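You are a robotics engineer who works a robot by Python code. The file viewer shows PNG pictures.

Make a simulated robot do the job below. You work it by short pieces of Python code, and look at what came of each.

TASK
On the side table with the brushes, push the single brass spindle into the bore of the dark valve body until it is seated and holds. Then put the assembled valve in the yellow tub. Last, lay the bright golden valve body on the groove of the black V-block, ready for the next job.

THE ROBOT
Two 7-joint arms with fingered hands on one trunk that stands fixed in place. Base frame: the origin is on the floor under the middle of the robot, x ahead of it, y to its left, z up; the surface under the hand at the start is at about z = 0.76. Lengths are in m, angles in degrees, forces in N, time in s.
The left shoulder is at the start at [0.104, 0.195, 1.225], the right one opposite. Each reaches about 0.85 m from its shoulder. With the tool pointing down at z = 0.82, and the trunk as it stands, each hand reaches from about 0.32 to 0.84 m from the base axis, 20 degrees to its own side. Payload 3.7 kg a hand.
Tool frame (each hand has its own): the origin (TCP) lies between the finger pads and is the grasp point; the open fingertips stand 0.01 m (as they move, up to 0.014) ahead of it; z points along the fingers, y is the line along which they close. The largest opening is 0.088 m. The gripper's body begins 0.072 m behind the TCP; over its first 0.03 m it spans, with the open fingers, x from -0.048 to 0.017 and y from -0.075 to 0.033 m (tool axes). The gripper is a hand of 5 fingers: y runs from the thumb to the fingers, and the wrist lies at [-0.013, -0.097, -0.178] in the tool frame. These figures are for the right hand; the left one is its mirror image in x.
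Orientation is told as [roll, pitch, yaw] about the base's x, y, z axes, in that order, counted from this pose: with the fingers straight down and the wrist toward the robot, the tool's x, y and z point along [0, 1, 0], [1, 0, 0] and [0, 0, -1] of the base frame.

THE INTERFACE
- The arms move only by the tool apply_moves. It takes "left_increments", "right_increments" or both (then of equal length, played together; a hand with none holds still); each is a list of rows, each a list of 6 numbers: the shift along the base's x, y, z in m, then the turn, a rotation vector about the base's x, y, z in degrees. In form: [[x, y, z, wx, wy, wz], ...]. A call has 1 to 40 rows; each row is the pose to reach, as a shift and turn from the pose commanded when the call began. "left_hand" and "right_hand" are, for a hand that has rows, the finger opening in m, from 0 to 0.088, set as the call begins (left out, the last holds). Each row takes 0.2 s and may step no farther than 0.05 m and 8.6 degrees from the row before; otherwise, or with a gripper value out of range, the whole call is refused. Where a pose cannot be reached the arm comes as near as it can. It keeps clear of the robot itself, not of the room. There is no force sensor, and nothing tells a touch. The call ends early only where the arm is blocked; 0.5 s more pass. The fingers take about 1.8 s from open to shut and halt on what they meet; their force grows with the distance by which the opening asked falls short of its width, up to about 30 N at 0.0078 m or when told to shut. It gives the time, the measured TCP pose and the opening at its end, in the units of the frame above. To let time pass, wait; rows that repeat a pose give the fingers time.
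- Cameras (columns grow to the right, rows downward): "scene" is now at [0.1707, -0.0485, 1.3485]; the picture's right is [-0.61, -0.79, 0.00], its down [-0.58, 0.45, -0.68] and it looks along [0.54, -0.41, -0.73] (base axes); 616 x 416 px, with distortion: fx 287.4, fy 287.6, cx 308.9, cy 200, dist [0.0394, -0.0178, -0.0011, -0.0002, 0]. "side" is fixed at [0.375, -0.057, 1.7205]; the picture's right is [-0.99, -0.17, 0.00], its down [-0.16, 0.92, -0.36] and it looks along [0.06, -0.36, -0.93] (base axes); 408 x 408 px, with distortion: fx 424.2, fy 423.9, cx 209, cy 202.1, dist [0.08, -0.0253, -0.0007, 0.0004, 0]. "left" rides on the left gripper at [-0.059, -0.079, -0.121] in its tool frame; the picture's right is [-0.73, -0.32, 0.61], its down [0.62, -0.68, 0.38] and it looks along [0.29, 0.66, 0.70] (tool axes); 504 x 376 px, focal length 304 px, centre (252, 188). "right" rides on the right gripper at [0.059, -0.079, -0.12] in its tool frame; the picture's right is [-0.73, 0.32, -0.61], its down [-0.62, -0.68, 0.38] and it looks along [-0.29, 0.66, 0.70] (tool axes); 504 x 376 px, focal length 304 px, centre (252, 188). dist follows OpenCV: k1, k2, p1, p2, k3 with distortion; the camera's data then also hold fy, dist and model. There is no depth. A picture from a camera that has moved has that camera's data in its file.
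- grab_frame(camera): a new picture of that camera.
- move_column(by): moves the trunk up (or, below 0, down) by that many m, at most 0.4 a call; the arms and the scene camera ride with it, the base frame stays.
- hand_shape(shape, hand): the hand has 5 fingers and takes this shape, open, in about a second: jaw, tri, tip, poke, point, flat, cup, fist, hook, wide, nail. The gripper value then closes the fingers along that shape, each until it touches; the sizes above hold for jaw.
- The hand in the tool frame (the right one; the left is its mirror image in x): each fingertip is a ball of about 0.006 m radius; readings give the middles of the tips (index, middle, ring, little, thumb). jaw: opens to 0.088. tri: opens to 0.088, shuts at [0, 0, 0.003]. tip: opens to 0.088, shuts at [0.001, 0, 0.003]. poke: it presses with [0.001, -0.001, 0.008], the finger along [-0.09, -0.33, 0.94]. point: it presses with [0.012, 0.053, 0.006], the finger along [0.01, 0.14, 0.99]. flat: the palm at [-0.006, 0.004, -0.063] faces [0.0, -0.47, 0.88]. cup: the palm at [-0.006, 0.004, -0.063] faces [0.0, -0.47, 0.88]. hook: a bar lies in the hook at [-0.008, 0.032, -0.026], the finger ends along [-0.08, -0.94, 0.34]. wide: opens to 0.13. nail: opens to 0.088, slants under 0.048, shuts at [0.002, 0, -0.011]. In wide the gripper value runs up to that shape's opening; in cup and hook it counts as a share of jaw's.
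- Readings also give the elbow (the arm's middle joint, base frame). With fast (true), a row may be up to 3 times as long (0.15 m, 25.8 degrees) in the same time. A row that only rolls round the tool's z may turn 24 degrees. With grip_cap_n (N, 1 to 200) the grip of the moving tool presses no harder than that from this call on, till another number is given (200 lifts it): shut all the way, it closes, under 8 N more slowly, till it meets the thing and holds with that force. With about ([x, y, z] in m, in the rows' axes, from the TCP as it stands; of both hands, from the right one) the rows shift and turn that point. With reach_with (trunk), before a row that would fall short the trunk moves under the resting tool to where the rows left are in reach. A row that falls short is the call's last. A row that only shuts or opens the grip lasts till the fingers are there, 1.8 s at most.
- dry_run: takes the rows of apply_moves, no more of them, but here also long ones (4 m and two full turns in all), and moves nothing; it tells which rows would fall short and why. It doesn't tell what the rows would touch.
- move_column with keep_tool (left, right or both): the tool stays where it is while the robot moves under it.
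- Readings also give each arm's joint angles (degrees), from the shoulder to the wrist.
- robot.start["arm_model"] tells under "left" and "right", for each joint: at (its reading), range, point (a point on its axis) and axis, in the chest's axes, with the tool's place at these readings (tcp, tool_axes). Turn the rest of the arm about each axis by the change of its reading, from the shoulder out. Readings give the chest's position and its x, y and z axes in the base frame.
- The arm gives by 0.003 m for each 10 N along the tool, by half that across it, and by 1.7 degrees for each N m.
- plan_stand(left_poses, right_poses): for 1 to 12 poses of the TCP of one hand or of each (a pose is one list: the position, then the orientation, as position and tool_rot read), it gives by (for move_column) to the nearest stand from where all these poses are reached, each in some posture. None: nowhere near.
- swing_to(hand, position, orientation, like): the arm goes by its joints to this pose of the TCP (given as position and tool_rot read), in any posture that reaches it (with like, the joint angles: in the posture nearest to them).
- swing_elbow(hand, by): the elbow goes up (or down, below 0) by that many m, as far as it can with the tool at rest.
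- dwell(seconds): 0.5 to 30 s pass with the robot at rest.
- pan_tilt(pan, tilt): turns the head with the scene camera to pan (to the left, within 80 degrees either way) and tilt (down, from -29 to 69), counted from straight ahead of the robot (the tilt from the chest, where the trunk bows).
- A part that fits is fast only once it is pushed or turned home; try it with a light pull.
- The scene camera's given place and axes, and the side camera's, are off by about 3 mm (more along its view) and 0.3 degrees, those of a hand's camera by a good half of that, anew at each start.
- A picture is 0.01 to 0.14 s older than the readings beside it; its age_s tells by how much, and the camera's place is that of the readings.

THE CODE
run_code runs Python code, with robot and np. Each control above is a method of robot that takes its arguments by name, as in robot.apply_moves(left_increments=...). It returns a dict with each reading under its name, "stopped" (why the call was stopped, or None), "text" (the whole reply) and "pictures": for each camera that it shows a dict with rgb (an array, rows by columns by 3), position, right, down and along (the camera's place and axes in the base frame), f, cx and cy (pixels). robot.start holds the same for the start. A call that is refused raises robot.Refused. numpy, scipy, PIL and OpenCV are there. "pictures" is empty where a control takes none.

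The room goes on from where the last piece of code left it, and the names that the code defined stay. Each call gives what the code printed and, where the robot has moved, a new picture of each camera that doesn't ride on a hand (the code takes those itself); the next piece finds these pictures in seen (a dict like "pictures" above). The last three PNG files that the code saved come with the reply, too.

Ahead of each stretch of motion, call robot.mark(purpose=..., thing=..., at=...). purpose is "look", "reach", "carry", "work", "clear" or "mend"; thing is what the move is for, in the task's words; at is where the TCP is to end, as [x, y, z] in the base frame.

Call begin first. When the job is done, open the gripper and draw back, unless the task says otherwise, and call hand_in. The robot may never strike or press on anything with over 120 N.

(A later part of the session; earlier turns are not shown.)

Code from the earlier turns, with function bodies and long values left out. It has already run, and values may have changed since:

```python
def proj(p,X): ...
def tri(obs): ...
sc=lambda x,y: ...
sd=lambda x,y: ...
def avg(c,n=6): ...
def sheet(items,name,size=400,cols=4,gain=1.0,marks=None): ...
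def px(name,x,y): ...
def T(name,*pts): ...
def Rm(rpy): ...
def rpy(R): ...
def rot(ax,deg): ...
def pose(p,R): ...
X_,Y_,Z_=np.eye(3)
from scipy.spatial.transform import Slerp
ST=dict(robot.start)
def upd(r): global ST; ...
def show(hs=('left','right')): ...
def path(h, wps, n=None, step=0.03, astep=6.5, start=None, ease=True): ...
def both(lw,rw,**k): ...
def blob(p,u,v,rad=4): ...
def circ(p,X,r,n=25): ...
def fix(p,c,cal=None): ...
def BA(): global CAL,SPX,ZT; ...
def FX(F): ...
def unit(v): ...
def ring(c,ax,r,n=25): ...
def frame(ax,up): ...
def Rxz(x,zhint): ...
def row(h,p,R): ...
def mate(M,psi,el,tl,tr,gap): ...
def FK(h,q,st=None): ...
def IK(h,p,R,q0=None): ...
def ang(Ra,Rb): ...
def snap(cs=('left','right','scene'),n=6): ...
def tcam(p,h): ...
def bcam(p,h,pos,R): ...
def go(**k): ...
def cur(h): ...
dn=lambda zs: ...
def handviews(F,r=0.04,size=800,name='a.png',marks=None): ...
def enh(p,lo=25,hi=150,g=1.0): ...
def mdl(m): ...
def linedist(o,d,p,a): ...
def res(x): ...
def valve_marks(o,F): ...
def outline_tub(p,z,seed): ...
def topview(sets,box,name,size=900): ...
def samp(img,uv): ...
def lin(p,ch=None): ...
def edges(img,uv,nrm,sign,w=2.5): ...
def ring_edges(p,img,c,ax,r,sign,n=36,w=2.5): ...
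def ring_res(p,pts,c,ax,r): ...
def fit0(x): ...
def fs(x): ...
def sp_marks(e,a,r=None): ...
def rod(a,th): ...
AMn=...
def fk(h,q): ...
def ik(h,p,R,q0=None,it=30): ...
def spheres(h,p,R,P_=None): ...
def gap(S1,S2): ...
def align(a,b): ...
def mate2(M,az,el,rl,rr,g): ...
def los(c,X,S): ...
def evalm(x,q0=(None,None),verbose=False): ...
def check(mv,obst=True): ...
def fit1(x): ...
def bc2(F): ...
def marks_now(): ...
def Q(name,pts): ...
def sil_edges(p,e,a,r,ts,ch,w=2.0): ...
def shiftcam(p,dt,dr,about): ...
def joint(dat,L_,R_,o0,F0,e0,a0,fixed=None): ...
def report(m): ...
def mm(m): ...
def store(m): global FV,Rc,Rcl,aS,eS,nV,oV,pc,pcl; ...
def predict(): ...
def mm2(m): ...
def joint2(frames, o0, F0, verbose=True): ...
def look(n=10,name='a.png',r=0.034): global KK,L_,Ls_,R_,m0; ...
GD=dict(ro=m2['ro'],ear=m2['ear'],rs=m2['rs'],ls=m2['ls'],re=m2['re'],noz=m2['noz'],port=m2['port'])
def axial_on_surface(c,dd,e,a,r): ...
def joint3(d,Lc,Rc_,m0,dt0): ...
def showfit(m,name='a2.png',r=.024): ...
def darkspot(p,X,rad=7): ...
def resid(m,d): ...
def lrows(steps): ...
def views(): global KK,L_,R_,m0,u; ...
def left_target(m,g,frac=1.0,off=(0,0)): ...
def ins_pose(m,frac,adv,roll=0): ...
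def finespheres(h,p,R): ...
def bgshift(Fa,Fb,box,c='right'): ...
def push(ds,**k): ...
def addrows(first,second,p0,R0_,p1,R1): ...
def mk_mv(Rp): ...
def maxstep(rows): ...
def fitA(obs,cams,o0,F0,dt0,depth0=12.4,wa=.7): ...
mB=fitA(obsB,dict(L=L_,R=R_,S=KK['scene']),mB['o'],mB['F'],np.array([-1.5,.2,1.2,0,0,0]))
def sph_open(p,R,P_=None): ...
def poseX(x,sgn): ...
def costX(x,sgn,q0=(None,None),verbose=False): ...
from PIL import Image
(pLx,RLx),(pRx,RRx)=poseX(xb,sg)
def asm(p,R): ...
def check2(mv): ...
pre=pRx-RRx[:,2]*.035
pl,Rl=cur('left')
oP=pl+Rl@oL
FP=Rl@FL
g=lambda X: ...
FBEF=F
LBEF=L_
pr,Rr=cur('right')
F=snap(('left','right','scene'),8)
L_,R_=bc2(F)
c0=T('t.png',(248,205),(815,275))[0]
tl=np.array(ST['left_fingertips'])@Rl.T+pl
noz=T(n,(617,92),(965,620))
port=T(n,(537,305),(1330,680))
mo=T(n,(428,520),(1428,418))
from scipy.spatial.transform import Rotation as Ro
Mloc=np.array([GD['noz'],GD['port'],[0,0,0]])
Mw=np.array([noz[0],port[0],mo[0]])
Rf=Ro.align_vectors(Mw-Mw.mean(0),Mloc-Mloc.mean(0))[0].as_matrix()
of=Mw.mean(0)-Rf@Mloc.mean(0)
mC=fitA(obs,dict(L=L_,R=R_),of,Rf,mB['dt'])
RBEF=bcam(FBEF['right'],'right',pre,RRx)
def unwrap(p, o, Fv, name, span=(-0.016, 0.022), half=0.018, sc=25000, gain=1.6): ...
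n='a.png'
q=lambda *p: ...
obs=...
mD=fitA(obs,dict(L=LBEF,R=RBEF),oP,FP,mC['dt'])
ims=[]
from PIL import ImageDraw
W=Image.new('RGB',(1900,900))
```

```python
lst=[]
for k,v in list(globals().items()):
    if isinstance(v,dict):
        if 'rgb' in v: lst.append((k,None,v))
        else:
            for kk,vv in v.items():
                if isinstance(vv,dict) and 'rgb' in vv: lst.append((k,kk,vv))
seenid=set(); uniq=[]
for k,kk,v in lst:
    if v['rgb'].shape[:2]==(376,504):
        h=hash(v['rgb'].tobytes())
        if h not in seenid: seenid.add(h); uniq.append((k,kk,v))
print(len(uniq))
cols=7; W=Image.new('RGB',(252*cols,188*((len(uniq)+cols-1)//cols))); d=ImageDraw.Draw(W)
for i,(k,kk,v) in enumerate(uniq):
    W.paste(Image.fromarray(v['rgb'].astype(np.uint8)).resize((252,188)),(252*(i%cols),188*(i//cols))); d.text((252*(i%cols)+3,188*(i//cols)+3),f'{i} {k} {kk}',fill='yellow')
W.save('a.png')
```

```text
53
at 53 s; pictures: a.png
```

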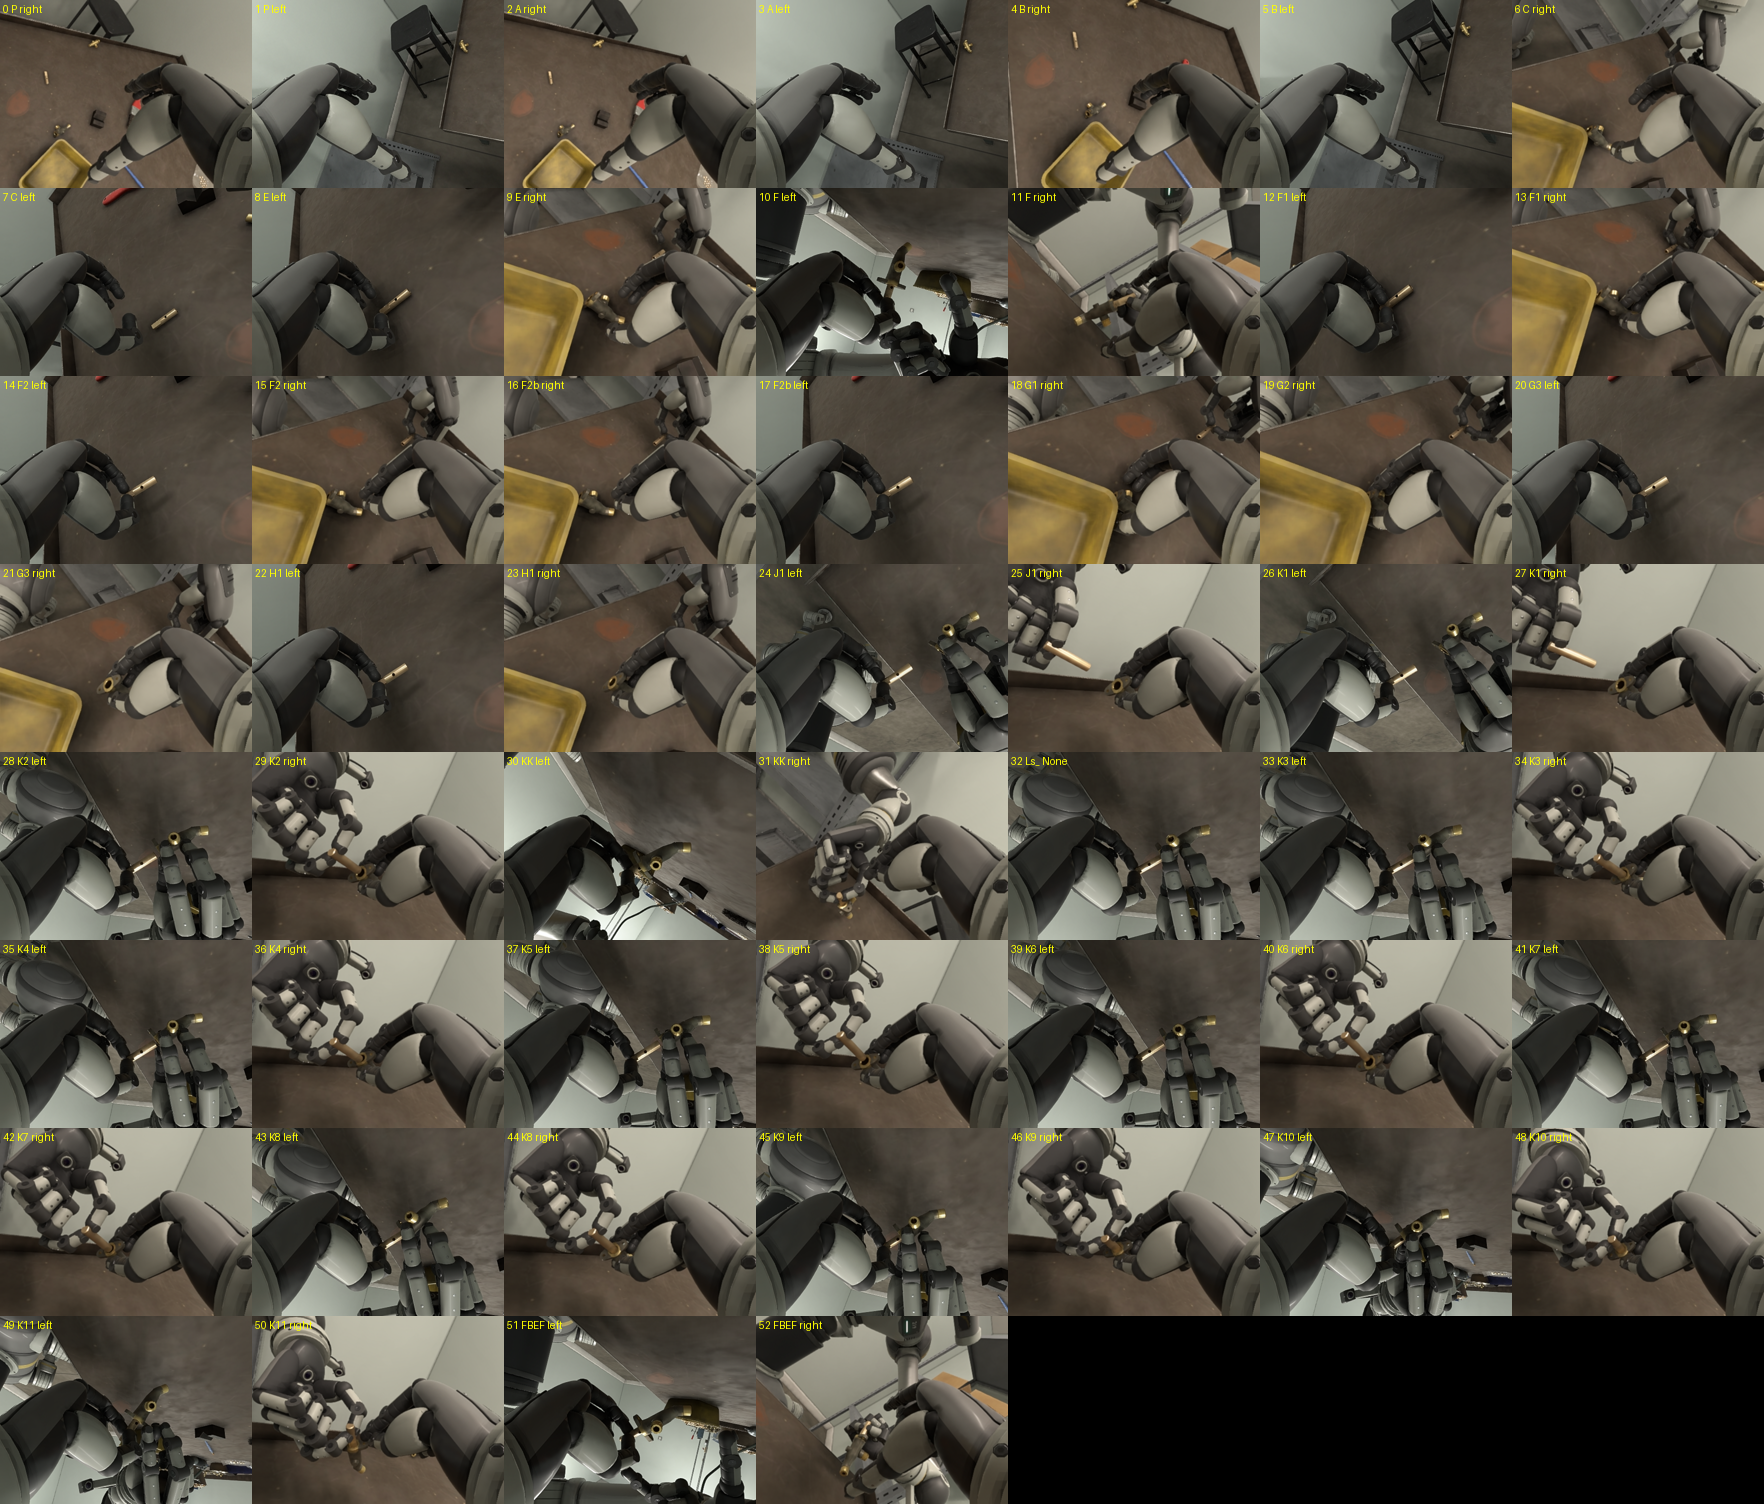

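```python
def cr(i,x,y,h=45,size=600,gain=1.3):
    v=uniq[i][2]['rgb']; u0=(x-252*(i%7))*2; v0=(y-188*(i//7))*2
    im=Image.fromarray((255*(v/255.)**(1/gain)).astype(np.uint8)).transform((size,size),Image.EXTENT,(u0-h,v0-h,u0+h,v0+h),Image.BICUBIC); return im
items=[(7,164,319,35),(8,395,302,45),(25,1068,658,60),(23,613,684,35),(27,1622,686,35),(26,1403,673,45)]
W=Image.new('RGB',(1800,1200))
for j,it in enumerate(items): W.paste(cr(*it),(600*(j%3),600*(j//3)))
W.save('a.png')
```

```text
at 53 s; pictures: a.png
```

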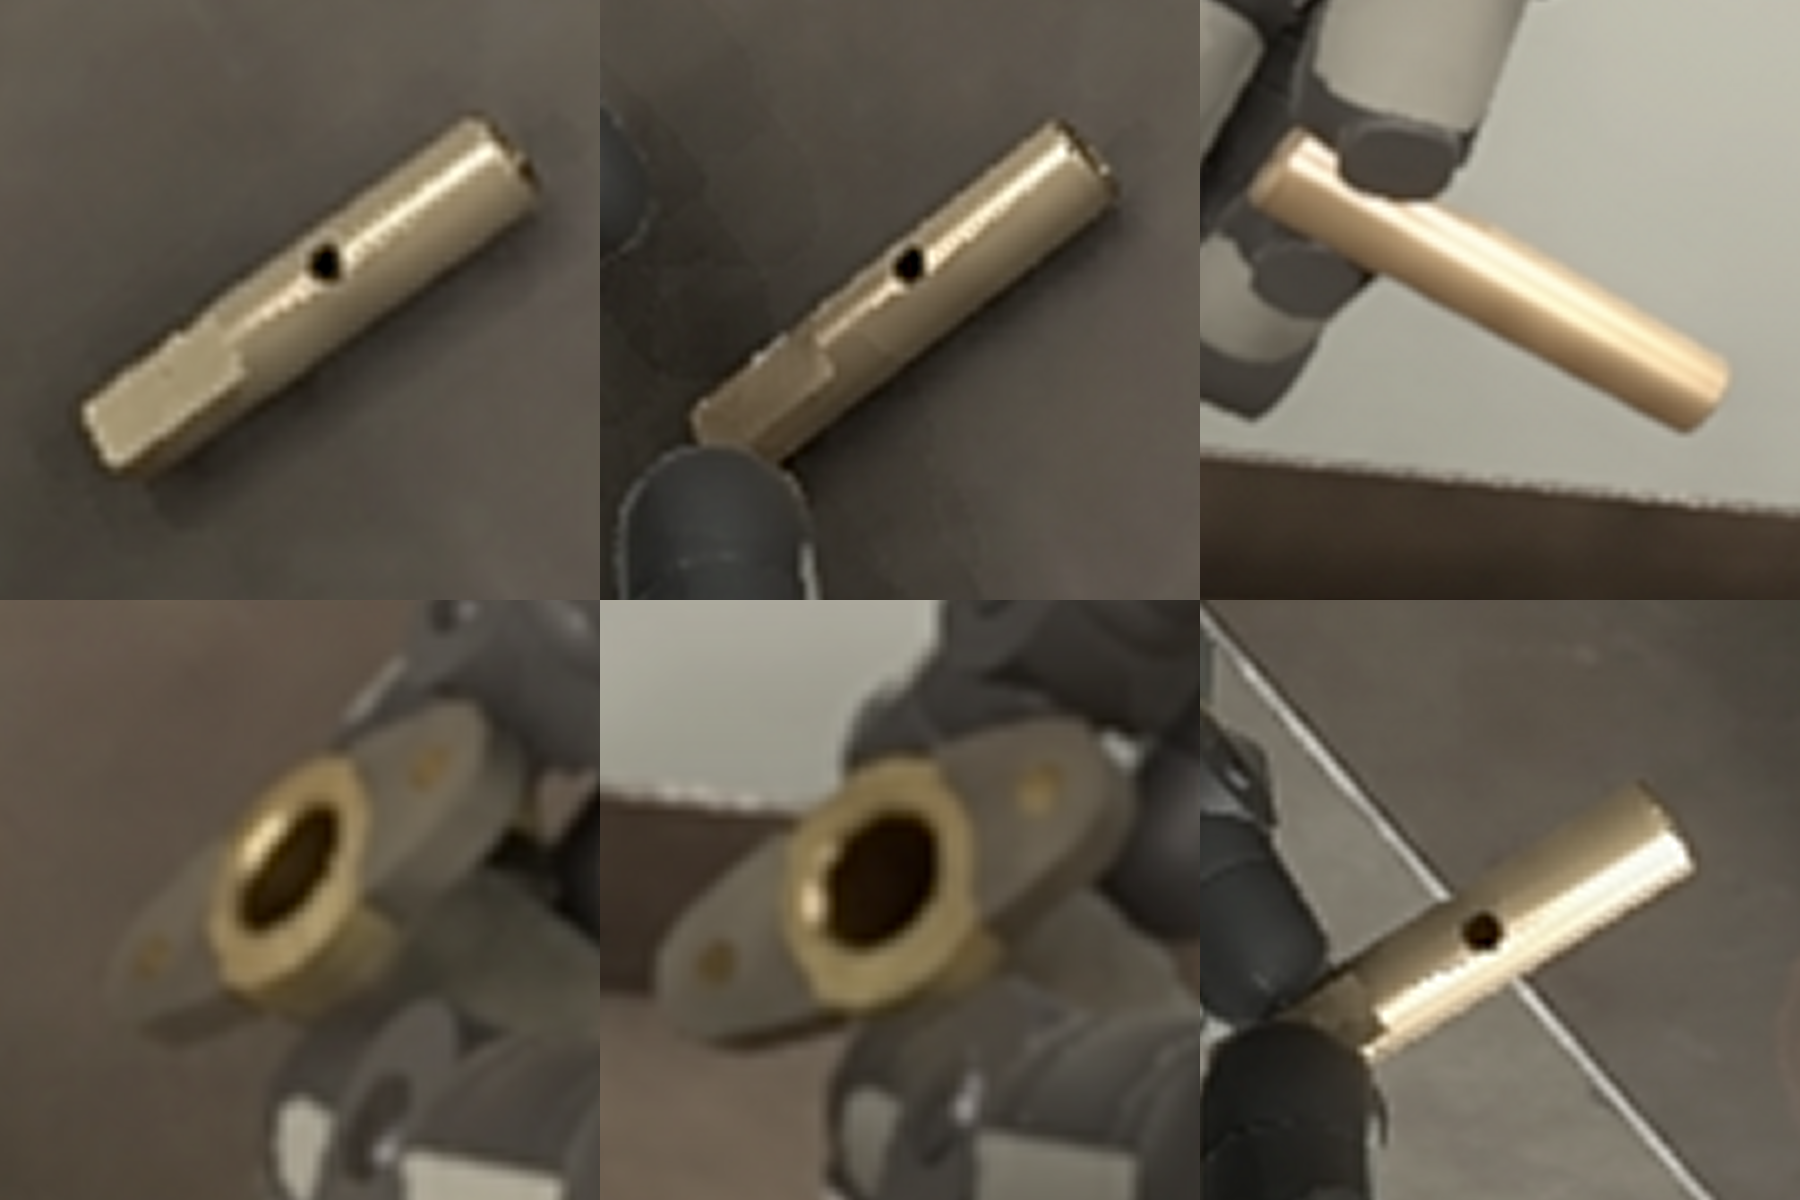

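```python
def tipsph(p,R,w,P_=None):
    h=w/2
    S=[(0,h+.006,.003,.006),(.001,h+.010,-.004,.0062),(.001,h*.9+.015,-.012,.007),(.003,h*.7+.021,-.022,.0075),(.004,h*.55+.027,-.034,.0085),(.006,h*.3+.032,-.05,.01),(.006,.036,-.07,.012),
       (0,-h-.007,.003,.007),(0,-h-.013,-.003,.007),(0,-h*.9-.019,-.010,.0085),(0,-h*.7-.024,-.022,.0085),(0,-h*.5-.028,-.034,.011),(0,-h*.2-.033,-.05,.016),(-.003,-.035,-.07,.02),
       (-.008,-.003,-.04,.007),(-.009,.012,-.028,.008),(-.009,.028,-.036,.009),(-.023,.01,-.035,.008),(-.023,.026,-.04,.009),(-.036,.008,-.043,.008),(-.038,.022,-.048,.009),(-.022,.03,-.065,.014),(-.036,.025,-.07,.012),
       (-.014,0,-.085,.03),(-.014,-.035,-.105,.033),(-.013,-.06,-.135,.042),(-.013,-.097,-.178,.047),(.065,-.088,-.13,.025),(.03,-.08,-.135,.018)]
    S=np.array(S); S[:,:3]=p+S[:,:3]@R.T
    if P_ is not None: S=np.vstack([S]+[np.r_[P_[5]+(P_[3]-P_[5])*t,r] for t,r in((.15,.045),(.3,.045),(.5,.06),(.7,.065),(1,.06))])
    return S
def feats(o,Fv):
    pts=[(.0018,0,s*z,r) for s in(1,-1) for z,r in((.0125,.0025),)]+[(.0018,y,s*z,.002) for s in(1,-1) for y,z in((.002,.011),(-.002,.011),(.003,.008),(-.003,.008))]
    pts+=[(.0158,y,0,.0047) for y in(.009,.012,.015)]+[(.02,-.007,0,.003)]+[(-a,0,0,.0036) for a in(.004,.01,.016,.022)]
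    return np.array([np.r_[o+Fv@q[:3],q[3]] for q in pts])
oV,FV=mC['o'],mC['F']
pl,Rl=cur('left'); pr,Rr=cur('right'); ql,_,_,Pl=ik('left',pl,Rl); SL=np.vstack([spheres('left',pl,Rl,Pl),finespheres('left',pl,Rl)])
print('left cam',pl+Rl@[-.065,-.088,-.13],'wrist',pl+Rl@[.013,-.097,-.178],'z',Rl[:,2])
def gpose(phi,th,a):
    ax=FV[:,0]; y=np.array([np.cos(np.radians(phi)),np.sin(np.radians(phi)),0]); y=unit(y-ax*(y@ax)); h=np.cross(y,ax); h*=np.sign(h@np.cross(Z_,y))
    z=h*np.cos(np.radians(th))+ax*np.sin(np.radians(th)); R=np.array([np.cross(y,z),y,z]).T
    return oV+ax*a-z*.002,R
for phi in (-10,16,35,50,61,75,90,107):
  for th in (20,35,50):
    bb=max([(gap(tipsph(*gpose(phi,th,a),.013),feats(oV,FV)),a) for a in np.arange(.005,.0225,.0015)],key=lambda t:min(t[0],.003)-abs(t[1]-.011)*.1)
    p,R=gpose(phi,th,bb[1]); q,e,m,P_=ik('right',p,R); S=tipsph(p,R,.032,P_)
    print(phi,th,'a %.4f feat %.4f left %.4f low %.3f turn %d marg %d e %.3f'%(bb[1],bb[0],gap(S,SL),(S[:,2]-S[:,3]).min(),ang(R,Rr),m,e),q.round())
```

```text
left cam [ 0.67   -0.1727  0.824 ] wrist [ 0.6571 -0.1001  0.879 ] z [-0.3867 -0.8958  0.2191]
-10 20 a 0.0050 feat 0.0004 left 0.0023 low 0.798 turn 136 marg 22 e 0.000 [ 61.  89. -79. 122.  70.  13.  68.]
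-10 35 a 0.0050 feat 0.0005 left 0.0025 low 0.810 turn 136 marg 15 e 0.000 [ 74.  91. -85. 128.  10. -10. 122.]
-10 50 a 0.0050 feat 0.0006 left 0.0027 low 0.810 turn 138 marg 10 e 0.000 [ 61.  89. -65. 134.  32. -30.  95.]
16 20 a 0.0050 feat -0.0002 left 0.0074 low 0.794 turn 122 marg 27 e 0.000 [ 83.  82. -93. 105. -11.  36. 144.]
16 35 a 0.0050 feat -0.0004 left 0.0076 low 0.809 turn 120 marg 7 e 0.000 [  98.   84. -103.  113.  -38.   27.  164.]
16 50 a 0.0050 feat -0.0006 left 0.0078 low 0.809 turn 119 marg 0 e 0.086 [ 99.  85. -98. 120. -78.  28. 172.]
35 20 a 0.0050 feat 0.0008 left 0.0093 low 0.791 turn 114 marg 24 e 0.000 [ 93.  72. -99.  92. -18.  57. 147.]
35 35 a 0.0050 feat 0.0006 left 0.0095 low 0.807 turn 109 marg 18 e 0.000 [ 100.   76. -102.  100.  -34.   49.  154.]
35 50 a 0.0050 feat 0.0003 left 0.0051 low 0.809 turn 106 marg 6 e 0.000 [ 105.   78. -103.  110.  -55.   42.  166.]
50 20 a 0.0065 feat 0.0006 left 0.0115 low 0.787 turn 108 marg 25 e 0.000 [  95.   64. -100.   81.  -22.   74.  146.]
50 35 a 0.0065 feat 0.0008 left 0.0084 low 0.803 turn 102 marg 24 e 0.000 [  99.   68. -100.   91.  -34.   64.  148.]
50 50 a 0.0065 feat 0.0007 left -0.0044 low 0.807 turn 97 marg 19 e 0.000 [ 103.   72. -100.  101.  -49.   56.  153.]
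61 20 a 0.0095 feat 0.0005 left 0.0098 low 0.782 turn 105 marg 27 e 0.000 [  95.   57. -100.   73.  -25.   85.  144.]
61 35 a 0.0080 feat 0.0007 left 0.0024 low 0.800 turn 97 marg 27 e 0.000 [ 98.  62. -97.  84. -36.  76. 144.]
61 50 a 0.0080 feat 0.0009 left -0.0112 low 0.806 turn 91 marg 26 e 0.000 [101.  67. -96.  95. -48.  67. 146.]
75 20 a 0.0110 feat 0.0018 left 0.0055 low 0.779 turn 102 marg 17 e 0.000 [  99.   48. -107.   64.  -25.   97.  138.]
75 35 a 0.0110 feat 0.0016 left -0.0011 low 0.795 turn 93 marg 27 e 0.000 [ 99.  54. -99.  76. -38.  88. 138.]
75 50 a 0.0110 feat 0.0013 left -0.0129 low 0.803 turn 84 marg 34 e 0.000 [ 99.  60. -94.  88. -49.  79. 138.]
90 20 a 0.0140 feat 0.0032 left 0.0029 low 0.774 turn 100 marg 7 e 0.000 [ 103.   38. -117.   56.  -25.  107.  129.]
90 35 a 0.0155 feat 0.0031 left -0.0108 low 0.788 turn 89 marg 18 e 0.000 [ 105.   45. -110.   69.  -36.   97.  127.]
90 50 a 0.0170 feat 0.0031 left -0.0195 low 0.797 turn 79 marg 26 e 0.000 [102.  53. -99.  82. -49.  88. 128.]
107 20 a 0.0155 feat 0.0038 left -0.0035 low 0.771 turn 100 marg 0 e 0.009 [ 104.   28. -125.   50.  -29.  115.  119.]
107 35 a 0.0170 feat 0.0037 left -0.0161 low 0.786 turn 88 marg 10 e 0.000 [ 109.   36. -121.   64.  -36.  104.  115.]
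107 50 a 0.0185 feat 0.0033 left -0.0160 low 0.797 turn 76 marg 20 e 0.000 [ 109.   45. -111.   77.  -46.   95.  115.]
at 53 s; pictures: none, as the robot has not moved
```

```python
oL=(oV-pl)@Rl; FL=Rl.T@FV
Rup=align(FV[:,0],-Z_)
fing=unit([.09,-.33,.94])
def plan(psi,xy,th,a=.016,zn=.006):
    Rw=rot(Z_,psi)@Rup; RL=Rw@Rl; Fv=Rw@FV; o=np.array([xy[0],xy[1],ZT+.0478+zn]); pL=o-RL@oL
    y=Fv[:,2]; h=Fv[:,1]; z=h*np.cos(np.radians(th))+Fv[:,0]*np.sin(np.radians(th)); R=np.array([np.cross(y,z),y,z]).T
    return (pL,RL),(o+Fv[:,0]*a-z*.0025,R),o,Fv
def ikseq(h,A,B,q,n=10):
    sl=Slerp([0,1],Ro.from_matrix([A[1],B[1]])); mm=99; em=0; jump=0
    for t in np.arange(1,n+1)/n:
        q2,e,m,P_=ik(h,A[0]+(B[0]-A[0])*t,sl(t).as_matrix(),q,6); jump=max(jump,np.abs(q2-q).max()); q=q2; mm=min(mm,m); em=max(em,e)
    return q,mm,em,jump,P_
ql0=np.array(ST['left_joint angles']); qr0=np.array(ST['right_joint angles'])
for xy in ([.524,-.242],[.52,-.30],[.57,-.27]):
  for psi in (80,100,120,140):
    A_,B_,o,Fv=plan(psi,xy,33)
    q1,m1,e1,j1,P1=ikseq('left',(pl,Rl),A_,ql0); q2,m2,e2,j2,P2=ikseq('right',(pr,Rr),B_,qr0)
    S1=np.vstack([spheres('left',*A_,P1),finespheres('left',*A_)]); S2=tipsph(*B_,.032,P2)
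    print(xy,psi,'L',round(ang(A_[1],Rl)),round(m1),round(e1,3),round(j1),q1.round(),'R',round(ang(B_[1],Rr)),round(m2),round(e2,3),round(j2),q2.round(),'gap %.3f feat %.4f low %.3f %.3f'%(gap(S1,S2),gap(tipsph(*B_,.013),feats(o,Fv)),(S1[:,2]-S1[:,3]).min(),(S2[:,2]-S2[:,3]).min()))
print(AMn['left']['lo'],AMn['left']['hi'],AMn['right']['lo'],AMn['right']['hi'])
```

```text
[0.524, -0.242] 80 L 80 1 0.0 17 [ 101.    2. -116.  107.  163.   47.  153.] R 122 23 0.0 11 [ 74.  84. -88. 112.   4.  20. 121.] gap -0.004 feat 0.0030 low 0.795 0.784
[0.524, -0.242] 100 L 100 0 0.005 22 [  88.   -3. -108.  104.  164.   70.  144.] R 109 22 0.0 12 [ 84.  77. -92.  99. -17.  42. 136.] gap -0.004 feat 0.0030 low 0.795 0.784
[0.524, -0.242] 120 L 120 1 0.0 28 [  76.  -11. -100.   95.  158.   87.  140.] R 98 22 0.0 10 [ 89.  68. -94.  88. -26.  63. 136.] gap -0.004 feat 0.0030 low 0.795 0.784
[0.524, -0.242] 140 L 140 0 0.002 32 [ 66. -21. -93.  79. 148.  98. 140.] R 89 21 0.0 8 [ 94.  58. -96.  77. -32.  81. 131.] gap -0.004 feat 0.0030 low 0.795 0.784
[0.52, -0.3] 80 L 80 0 0.013 18 [ 100.   -7. -115.   97.  164.   46.  152.] R 122 22 0.0 11 [ 72.  88. -87. 104.   4.  31. 122.] gap -0.004 feat 0.0030 low 0.795 0.784
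[0.52, -0.3] 100 L 100 0 0.012 22 [  84.  -12. -104.   93.  164.   67.  140.] R 109 21 0.0 11 [ 82.  80. -91.  92. -15.  52. 132.] gap -0.004 feat 0.0030 low 0.795 0.784
[0.52, -0.3] 120 L 120 0 0.004 27 [ 72. -21. -98.  81. 156.  82. 139.] R 98 21 0.0 9 [ 88.  70. -93.  80. -24.  72. 131.] gap -0.004 feat 0.0030 low 0.795 0.784
[0.52, -0.3] 140 L 140 0 0.104 32 [ 64. -23. -92.  65. 146.  93. 141.] R 89 20 0.0 8 [ 94.  60. -97.  70. -31.  88. 126.] gap -0.004 feat 0.0030 low 0.795 0.784
[0.57, -0.27] 80 L 80 0 0.002 17 [ 103.   -2. -115.   96.  164.   39.  156.] R 122 22 0.0 13 [ 80.  80. -90. 101.  -3.  27. 132.] gap -0.004 feat 0.0030 low 0.795 0.784
[0.57, -0.27] 100 L 100 0 0.018 21 [  89.   -6. -105.   93.  164.   61.  143.] R 109 21 0.0 11 [ 87.  72. -93.  87. -17.  50. 137.] gap -0.004 feat 0.0030 low 0.795 0.784
[0.57, -0.27] 120 L 120 0 0.007 27 [ 77. -15. -97.  83. 160.  78. 140.] R 98 21 0.0 9 [ 92.  62. -94.  72. -24.  72. 134.] gap -0.004 feat 0.0030 low 0.795 0.784
[0.57, -0.27] 140 L 140 0 0.042 30 [ 70. -23. -90.  66. 151.  90. 142.] R 89 20 0.0 8 [ 96.  50. -98.  58. -29.  91. 127.] gap -0.004 feat 0.0030 low 0.795 0.784
[ -66.  -23. -147.    2. -164. -115. -172.] [170. 147. 147. 144. 164. 115. 172.] [ -66.  -23. -147.    2. -164. -115. -172.] [170. 147. 147. 144. 164. 115. 172.]
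at 53 s; pictures: none, as the robot has not moved
```

```python
def gpose(phi,th,a,tilt=0):
    ax=FV[:,0]; y=np.array([np.cos(np.radians(phi)),np.sin(np.radians(phi)),0]); y=unit(y-ax*(y@ax)); h=np.cross(y,ax); h*=np.sign(h@np.cross(Z_,y))
    z=h*np.cos(np.radians(th))+ax*np.sin(np.radians(th)); R=np.array([np.cross(y,z),y,z]).T; R=rot(h,tilt)@R
    return oV+ax*a-R[:,2]*.0025,R
def gapi(S1,S2):
    D=np.linalg.norm(S1[:,None,:3]-S2[None,:,:3],axis=2)-S1[:,None,3]-S2[None,:,3]; return D.min(),np.unravel_index(D.argmin(),D.shape)
for phi in (65,72,80):
  for th in (20,26,32):
   for tilt in (-6,0,6):
    a=.0125 if phi>70 else .011
    p,R=gpose(phi,th,a,tilt); q,e,m,P_=ik('right',p,R); S=tipsph(p,R,.030,P_); g,ij=gapi(S,SL)
    g2=min(gap(tipsph(p-R[:,2]*d,R,.03),SL) for d in(.01,.02,.03))
    print(phi,th,tilt,'feat %.4f left %.4f'%(gap(tipsph(p,R,.013),feats(oV,FV)),g),[int(i) for i in ij],'back %.4f low %.3f turn %d marg %d'%(g2,(S[:,2]-S[:,3]).min(),ang(R,Rr),m),R[:,1].round(2),R[:,2].round(2))
```

```text
65 20 -6 feat 0.0007 left 0.0084 [0, 5] back 0.0140 low 0.782 turn 99 marg 24 [ 0.42  0.91 -0.04] [-0.87  0.39 -0.31]
65 20 0 feat 0.0001 left 0.0094 [0, 6] back 0.0149 low 0.780 turn 104 marg 26 [ 0.41  0.9  -0.15] [-0.88  0.36 -0.31]
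65 20 6 feat -0.0005 left 0.0102 [0, 6] back 0.0159 low 0.778 turn 109 marg 25 [ 0.4   0.88 -0.25] [-0.9   0.32 -0.3 ]
65 26 -6 feat 0.0006 left 0.0083 [5, 2] back 0.0103 low 0.789 turn 96 marg 28 [ 0.42  0.91 -0.04] [-0.83  0.37 -0.41]
65 26 0 feat 0.0001 left 0.0095 [0, 6] back 0.0130 low 0.787 turn 100 marg 29 [ 0.41  0.9  -0.15] [-0.85  0.33 -0.41]
65 26 6 feat -0.0005 left 0.0103 [0, 6] back 0.0152 low 0.785 turn 105 marg 24 [ 0.4   0.88 -0.25] [-0.87  0.29 -0.4 ]
65 32 -6 feat 0.0006 left 0.0030 [5, 2] back 0.0056 low 0.795 turn 93 marg 33 [ 0.42  0.91 -0.04] [-0.79  0.34 -0.5 ]
65 32 0 feat 0.0000 left 0.0052 [5, 2] back 0.0081 low 0.793 turn 97 marg 29 [ 0.41  0.9  -0.15] [-0.82  0.29 -0.5 ]
65 32 6 feat -0.0005 left 0.0083 [5, 2] back 0.0110 low 0.791 turn 102 marg 24 [ 0.4   0.88 -0.25] [-0.84  0.24 -0.49]
72 20 -6 feat 0.0010 left 0.0070 [0, 6] back 0.0128 low 0.780 turn 98 marg 18 [ 0.31  0.95 -0.04] [-0.91  0.28 -0.3 ]
72 20 0 feat 0.0006 left 0.0077 [0, 6] back 0.0138 low 0.778 turn 102 marg 20 [ 0.3   0.94 -0.14] [-0.92  0.25 -0.29]
72 20 6 feat 0.0002 left 0.0087 [0, 6] back 0.0149 low 0.776 turn 107 marg 21 [ 0.29  0.93 -0.24] [-0.93  0.22 -0.29]
72 26 -6 feat 0.0010 left 0.0062 [5, 2] back 0.0090 low 0.786 turn 94 marg 22 [ 0.31  0.95 -0.04] [-0.88  0.27 -0.39]
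72 26 0 feat 0.0006 left 0.0078 [0, 6] back 0.0121 low 0.784 turn 99 marg 24 [ 0.3   0.94 -0.14] [-0.89  0.22 -0.39]
72 26 6 feat 0.0002 left 0.0088 [0, 6] back 0.0131 low 0.782 turn 103 marg 25 [ 0.29  0.93 -0.24] [-0.91  0.18 -0.38]
72 32 -6 feat 0.0009 left 0.0007 [5, 2] back 0.0039 low 0.793 turn 91 marg 26 [ 0.31  0.95 -0.04] [-0.84  0.25 -0.49]
72 32 0 feat 0.0005 left 0.0036 [5, 2] back 0.0059 low 0.790 turn 95 marg 27 [ 0.3   0.94 -0.14] [-0.85  0.2  -0.48]
72 32 6 feat 0.0002 left 0.0070 [5, 3] back 0.0072 low 0.788 turn 100 marg 27 [ 0.29  0.93 -0.24] [-0.87  0.15 -0.47]
80 20 -6 feat 0.0021 left 0.0047 [0, 6] back 0.0100 low 0.779 turn 97 marg 12 [ 0.17  0.98 -0.03] [-0.95  0.16 -0.28]
80 20 0 feat 0.0018 left 0.0055 [0, 6] back 0.0111 low 0.777 turn 101 marg 14 [ 0.16  0.98 -0.13] [-0.95  0.12 -0.27]
80 20 6 feat 0.0010 left 0.0066 [0, 6] back 0.0124 low 0.775 turn 105 marg 15 [ 0.15  0.96 -0.24] [-0.96  0.09 -0.27]
80 26 -6 feat 0.0021 left 0.0037 [5, 2] back 0.0051 low 0.785 turn 93 marg 16 [ 0.17  0.98 -0.03] [-0.91  0.15 -0.38]
80 26 0 feat 0.0017 left 0.0052 [5, 3] back 0.0053 low 0.783 turn 97 marg 18 [ 0.16  0.98 -0.13] [-0.92  0.1  -0.37]
80 26 6 feat 0.0006 left 0.0067 [0, 6] back 0.0068 low 0.781 turn 101 marg 19 [ 0.15  0.96 -0.24] [-0.93  0.06 -0.36]
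80 32 -6 feat 0.0021 left -0.0018 [5, 2] back 0.0001 low 0.792 turn 89 marg 21 [ 0.17  0.98 -0.03] [-0.87  0.14 -0.47]
80 32 0 feat 0.0017 left 0.0004 [6, 3] back -0.0001 low 0.789 turn 93 marg 22 [ 0.16  0.98 -0.13] [-0.88  0.08 -0.47]
80 32 6 feat 0.0003 left 0.0001 [6, 3] back 0.0006 low 0.787 turn 98 marg 22 [ 0.15  0.96 -0.24] [-0.89  0.03 -0.46]
at 53 s; pictures: none, as the robot has not moved
```

```python
pG,RG=gpose(76,25,.0125,-2)
pr,Rr=cur('right')
def check3(rows,w,extra=None):
    q=None; pr0,Rr0=cur('right')
    for i,b in enumerate(rows):
        B_=(pr0+b[:3],Ro.from_rotvec(b[3:],degrees=True).as_matrix()@Rr0); q,e,m,P_=ik('right',*B_,q,8)
        S=tipsph(*B_,w[i] if np.ndim(w) else w,P_); g,ij=gapi(S,SL)
        print('left %.4f'%g,[int(i) for i in ij],'asm %.4f low %.3f'%(gap(S,asm(pl,Rl)),(S[:,2]-S[:,3]).min()),q.round(),round(e,4))
    print([l for l in robot.dry_run(right_increments=rows)['text'].split('\n') if 'fingertips' not in l])
pre2=pG-RG[:,2]*.036-RG[:,1]*.012
Rmid=Slerp([0,1],Ro.from_matrix([Rr,RG]))([.12,.55]).as_matrix()
rowsA=path('right',[(pr-Rr[:,2]*.022+[0.004,-.004,0],Rmid[0]),(np.array([.559,-.283,.846]),Rmid[1]),(pre2,RG)],astep=7.2)
print(pr,pre2,len(rowsA),maxstep(rowsA)); check3(rowsA,.068)
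```

```text
[ 0.5391 -0.2558  0.8359] [ 0.5551 -0.262   0.8265] 17 (np.float64(0.009), np.float64(6.6))
left 0.0065 [0, 21] asm 0.0065 low 0.806 [ 86.  61. -78.  77. -30.  97.  52.] 0.0
left 0.0053 [0, 0] asm 0.0099 low 0.811 [ 88.  61. -80.  76. -29.  97.  56.] 0.0
left 0.0036 [0, 0] asm 0.0153 low 0.816 [ 91.  61. -82.  75. -29.  98.  62.] 0.0
left 0.0010 [0, 0] asm 0.0168 low 0.818 [ 93.  60. -85.  73. -28.  98.  68.] 0.0
left -0.0026 [0, 0] asm 0.0167 low 0.817 [ 95.  59. -88.  72. -28.  98.  73.] 0.0
left -0.0052 [0, 0] asm 0.0172 low 0.817 [ 97.  58. -91.  70. -28.  99.  79.] 0.0
left -0.0056 [0, 0] asm 0.0183 low 0.818 [ 99.  57. -94.  68. -27.  99.  84.] 0.0
left -0.0043 [0, 24] asm 0.0202 low 0.819 [101.  55. -97.  66. -27.  99.  89.] 0.0
left -0.0030 [0, 24] asm 0.0218 low 0.820 [ 103.   54. -101.   64.  -26.  100.   94.] 0.0
left -0.0015 [0, 24] asm 0.0223 low 0.820 [ 104.   52. -104.   63.  -25.  100.   99.] 0.0
left -0.0014 [1, 25] asm 0.0226 low 0.820 [ 105.   51. -107.   62.  -24.   99.  104.] 0.0
left 0.0012 [1, 25] asm 0.0241 low 0.820 [ 106.   49. -110.   61.  -23.   99.  109.] 0.0
left 0.0020 [2, 2] asm 0.0264 low 0.821 [ 107.   48. -113.   60.  -22.   99.  114.] 0.0
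left 0.0053 [2, 2] asm 0.0268 low 0.814 [ 107.   46. -116.   58.  -20.   99.  119.] 0.0
left 0.0100 [2, 2] asm 0.0245 low 0.806 [ 107.   45. -118.   57.  -19.  100.  124.] 0.0
left 0.0134 [3, 2] asm 0.0233 low 0.800 [ 107.   44. -119.   56.  -19.  100.  127.] 0.0
left 0.0151 [3, 2] asm 0.0228 low 0.798 [ 107.   43. -119.   56.  -19.  100.  129.] 0.0
['every row is in reach']
at 53 s; pictures: scene, side
```

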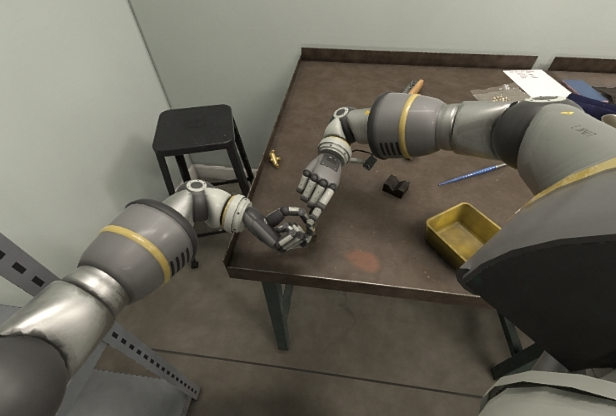

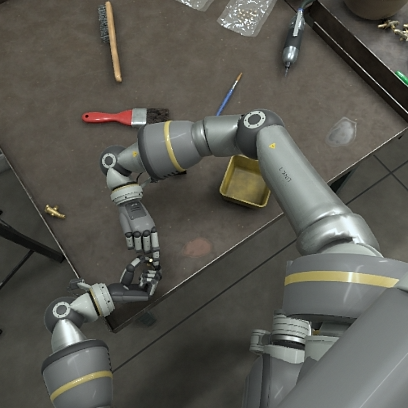

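```python
Rmid=Slerp([0,1],Ro.from_matrix([Rr,RG]))([.13,.55]).as_matrix()
rowsA=path('right',[(np.array([.549,-.283,.842]),Rmid[0]),(np.array([.562,-.296,.828]),Rmid[1]),(pre2,RG)],astep=7.2)
print(len(rowsA),maxstep(rowsA)); check3(rowsA,.068)
```

```text
17 (np.float64(0.011), np.float64(6.6))
left 0.0042 [0, 21] asm 0.0042 low 0.804 [ 86.  61. -78.  77. -30.  97.  52.] 0.0
left 0.0036 [0, 0] asm 0.0046 low 0.805 [ 88.  61. -80.  75. -29.  98.  55.] 0.0
left 0.0021 [0, 0] asm 0.0101 low 0.807 [ 91.  60. -83.  72. -29.  99.  60.] 0.0
left 0.0017 [0, 0] asm 0.0130 low 0.806 [ 93.  59. -86.  70. -29. 100.  65.] 0.0
left 0.0010 [0, 0] asm 0.0139 low 0.805 [ 95.  58. -89.  68. -28. 100.  71.] 0.0
left 0.0019 [1, 0] asm 0.0160 low 0.803 [ 97.  56. -93.  66. -28. 100.  76.] 0.0
left 0.0041 [1, 0] asm 0.0192 low 0.803 [ 99.  55. -96.  64. -27. 101.  81.] 0.0
left 0.0083 [1, 0] asm 0.0232 low 0.802 [100.  53. -99.  61. -26. 101.  85.] 0.0
left 0.0113 [1, 24] asm 0.0259 low 0.803 [ 102.   52. -103.   59.  -25.  102.   90.] 0.0
left 0.0121 [1, 24] asm 0.0261 low 0.804 [ 103.   50. -106.   58.  -24.  102.   96.] 0.0
left 0.0123 [2, 25] asm 0.0256 low 0.807 [ 104.   49. -109.   58.  -23.  101.  101.] 0.0
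left 0.0120 [2, 25] asm 0.0249 low 0.810 [ 105.   48. -112.   57.  -22.  100.  107.] 0.0
left 0.0106 [2, 2] asm 0.0245 low 0.813 [ 106.   47. -115.   57.  -21.  100.  112.] 0.0
left 0.0110 [2, 2] asm 0.0232 low 0.809 [ 107.   45. -118.   57.  -19.  100.  118.] 0.0
left 0.0127 [3, 2] asm 0.0228 low 0.803 [ 107.   44. -119.   56.  -19.  100.  123.] 0.0
left 0.0142 [3, 2] asm 0.0227 low 0.799 [ 107.   44. -119.   56.  -18.  100.  127.] 0.0
left 0.0151 [3, 2] asm 0.0228 low 0.798 [ 107.   43. -119.   56.  -18.  100.  128.] 0.0
['every row is in reach']
at 53 s; pictures: scene, side
```

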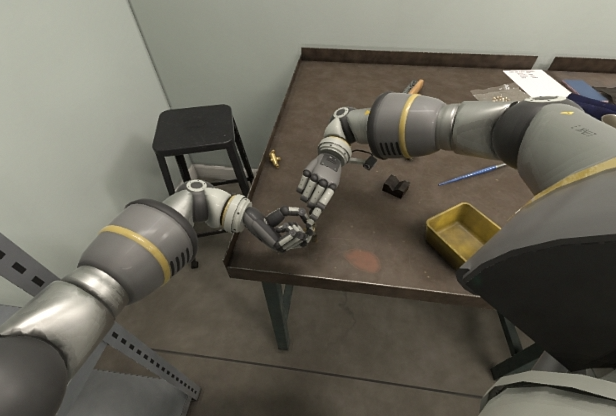

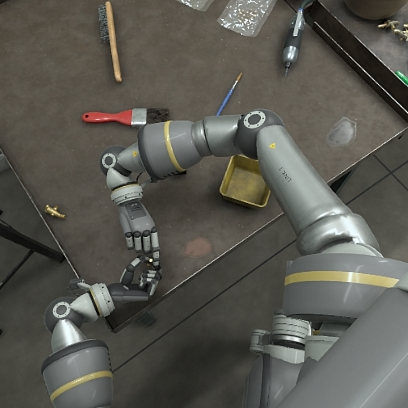

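```python
Rmid=Slerp([0,1],Ro.from_matrix([Rr,RG]))([.10,.55]).as_matrix()
rowsA=path('right',[(np.array([.539,-.289,.850]),Rmid[0]),(np.array([.560,-.301,.834]),Rmid[1]),(pre2,RG)],astep=7.2,step=.02)
print(len(rowsA),maxstep(rowsA)); check3(rowsA,.070)
```

```text
18 (np.float64(0.013), np.float64(6.5))
left 0.0067 [0, 21] asm 0.0072 low 0.804 [ 86.  61. -78.  77. -29.  97.  51.] 0.0
left 0.0107 [0, 0] asm 0.0111 low 0.808 [ 87.  62. -80.  76. -29.  98.  54.] 0.0
left 0.0141 [0, 0] asm 0.0190 low 0.813 [ 90.  62. -82.  75. -29.  99.  57.] 0.0
left 0.0143 [0, 0] asm 0.0218 low 0.814 [ 92.  62. -85.  73. -28. 100.  62.] 0.0
left 0.0103 [0, 0] asm 0.0199 low 0.812 [ 94.  61. -88.  71. -28. 100.  67.] 0.0
left 0.0074 [0, 0] asm 0.0190 low 0.810 [ 96.  59. -91.  69. -28. 100.  73.] 0.0
left 0.0064 [0, 0] asm 0.0196 low 0.809 [ 98.  58. -94.  67. -27. 101.  77.] 0.0
left 0.0076 [1, 0] asm 0.0216 low 0.808 [100.  56. -97.  64. -27. 101.  82.] 0.0
left 0.0100 [1, 0] asm 0.0249 low 0.808 [ 102.   54. -101.   62.  -26.  102.   87.] 0.0
left 0.0117 [1, 24] asm 0.0269 low 0.808 [ 103.   52. -104.   59.  -25.  102.   92.] 0.0
left 0.0104 [1, 24] asm 0.0263 low 0.810 [ 104.   51. -107.   59.  -24.  102.   97.] 0.0
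left 0.0098 [1, 24] asm 0.0254 low 0.812 [ 105.   50. -110.   58.  -23.  101.  102.] 0.0
left 0.0105 [1, 25] asm 0.0250 low 0.814 [ 106.   48. -113.   58.  -21.  100.  108.] 0.0
left 0.0096 [2, 2] asm 0.0249 low 0.816 [ 107.   47. -116.   57.  -20.  100.  113.] 0.0
left 0.0101 [2, 2] asm 0.0238 low 0.810 [ 108.   45. -118.   57.  -19.  100.  118.] 0.0
left 0.0122 [2, 2] asm 0.0233 low 0.804 [ 108.   44. -119.   56.  -18.  100.  123.] 0.0
left 0.0140 [3, 2] asm 0.0233 low 0.800 [ 107.   44. -119.   56.  -18.  100.  127.] 0.0
left 0.0151 [3, 2] asm 0.0234 low 0.798 [ 107.   43. -119.   56.  -18.  100.  128.] 0.0
['every row is in reach']
at 53 s; pictures: scene, side
```

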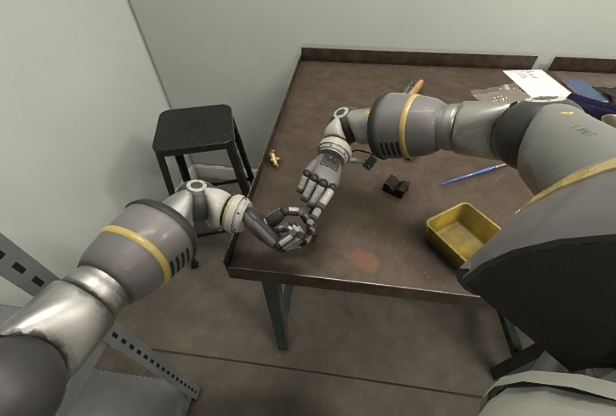

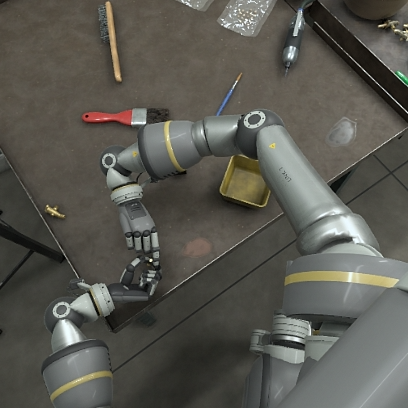

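```python
robot.mark(purpose='mend',thing='dark valve body, to take it anew after the squeeze slipped',at=[float(v) for v in pG])
r=go(right_increments=rowsA); show()
print(ST['right_fingertips'],ST['left_fingertips'])
F=snap(('left','right','scene'),6); L_,R_=bc2(F)
c1=oV+.012*FV[:,0]
mk=mm2(mC)+valve_marks(oV,FV)
sheet([(L_,c1,.045),(R_,c1,.045)],'a.png',size=900,cols=2,gain=1.5)
sheet([(shiftcam(L_,mC['dt'][:3]/1e3,np.radians(mC['dt'][3:]),oV),c1,.045),(R_,c1,.045)],'b.png',size=700,cols=2,gain=1.5,marks=mk)
```

```text
t 56.9 stopped None
left [0.519, -0.2453, 0.85] [106.1, 36.7, 166.4] 0.0002 nail J [86.1, -5.3, -80.0, 50.7, 137.6, -84.4, 132.0] elb [0.4732, 0.1365, 0.9497]
right [0.5555, -0.2618, 0.8265] [68.4, 6.1, 76.3] 0.067 tip J [97.1, 46.0, -96.9, 56.1, -31.9, 103.6, 136.3] elb [0.4231, -0.4144, 1.028]
[[0.0002, 0.04, 0.0029], [-0.0078, -0.0032, -0.0401], [-0.0205, -0.0056, -0.0468], [-0.0304, -0.0067, -0.0516], [0.0005, -0.0409, 0.002]] [[-0.0033, 0.0028, -0.0117], [0.0072, -0.0013, -0.049], [0.0211, -0.003, -0.0543], [0.0305, -0.0039, -0.0594], [0.0025, -0.0062, -0.0131]]
at 57 s; pictures: scene, side, a.png, b.png
```

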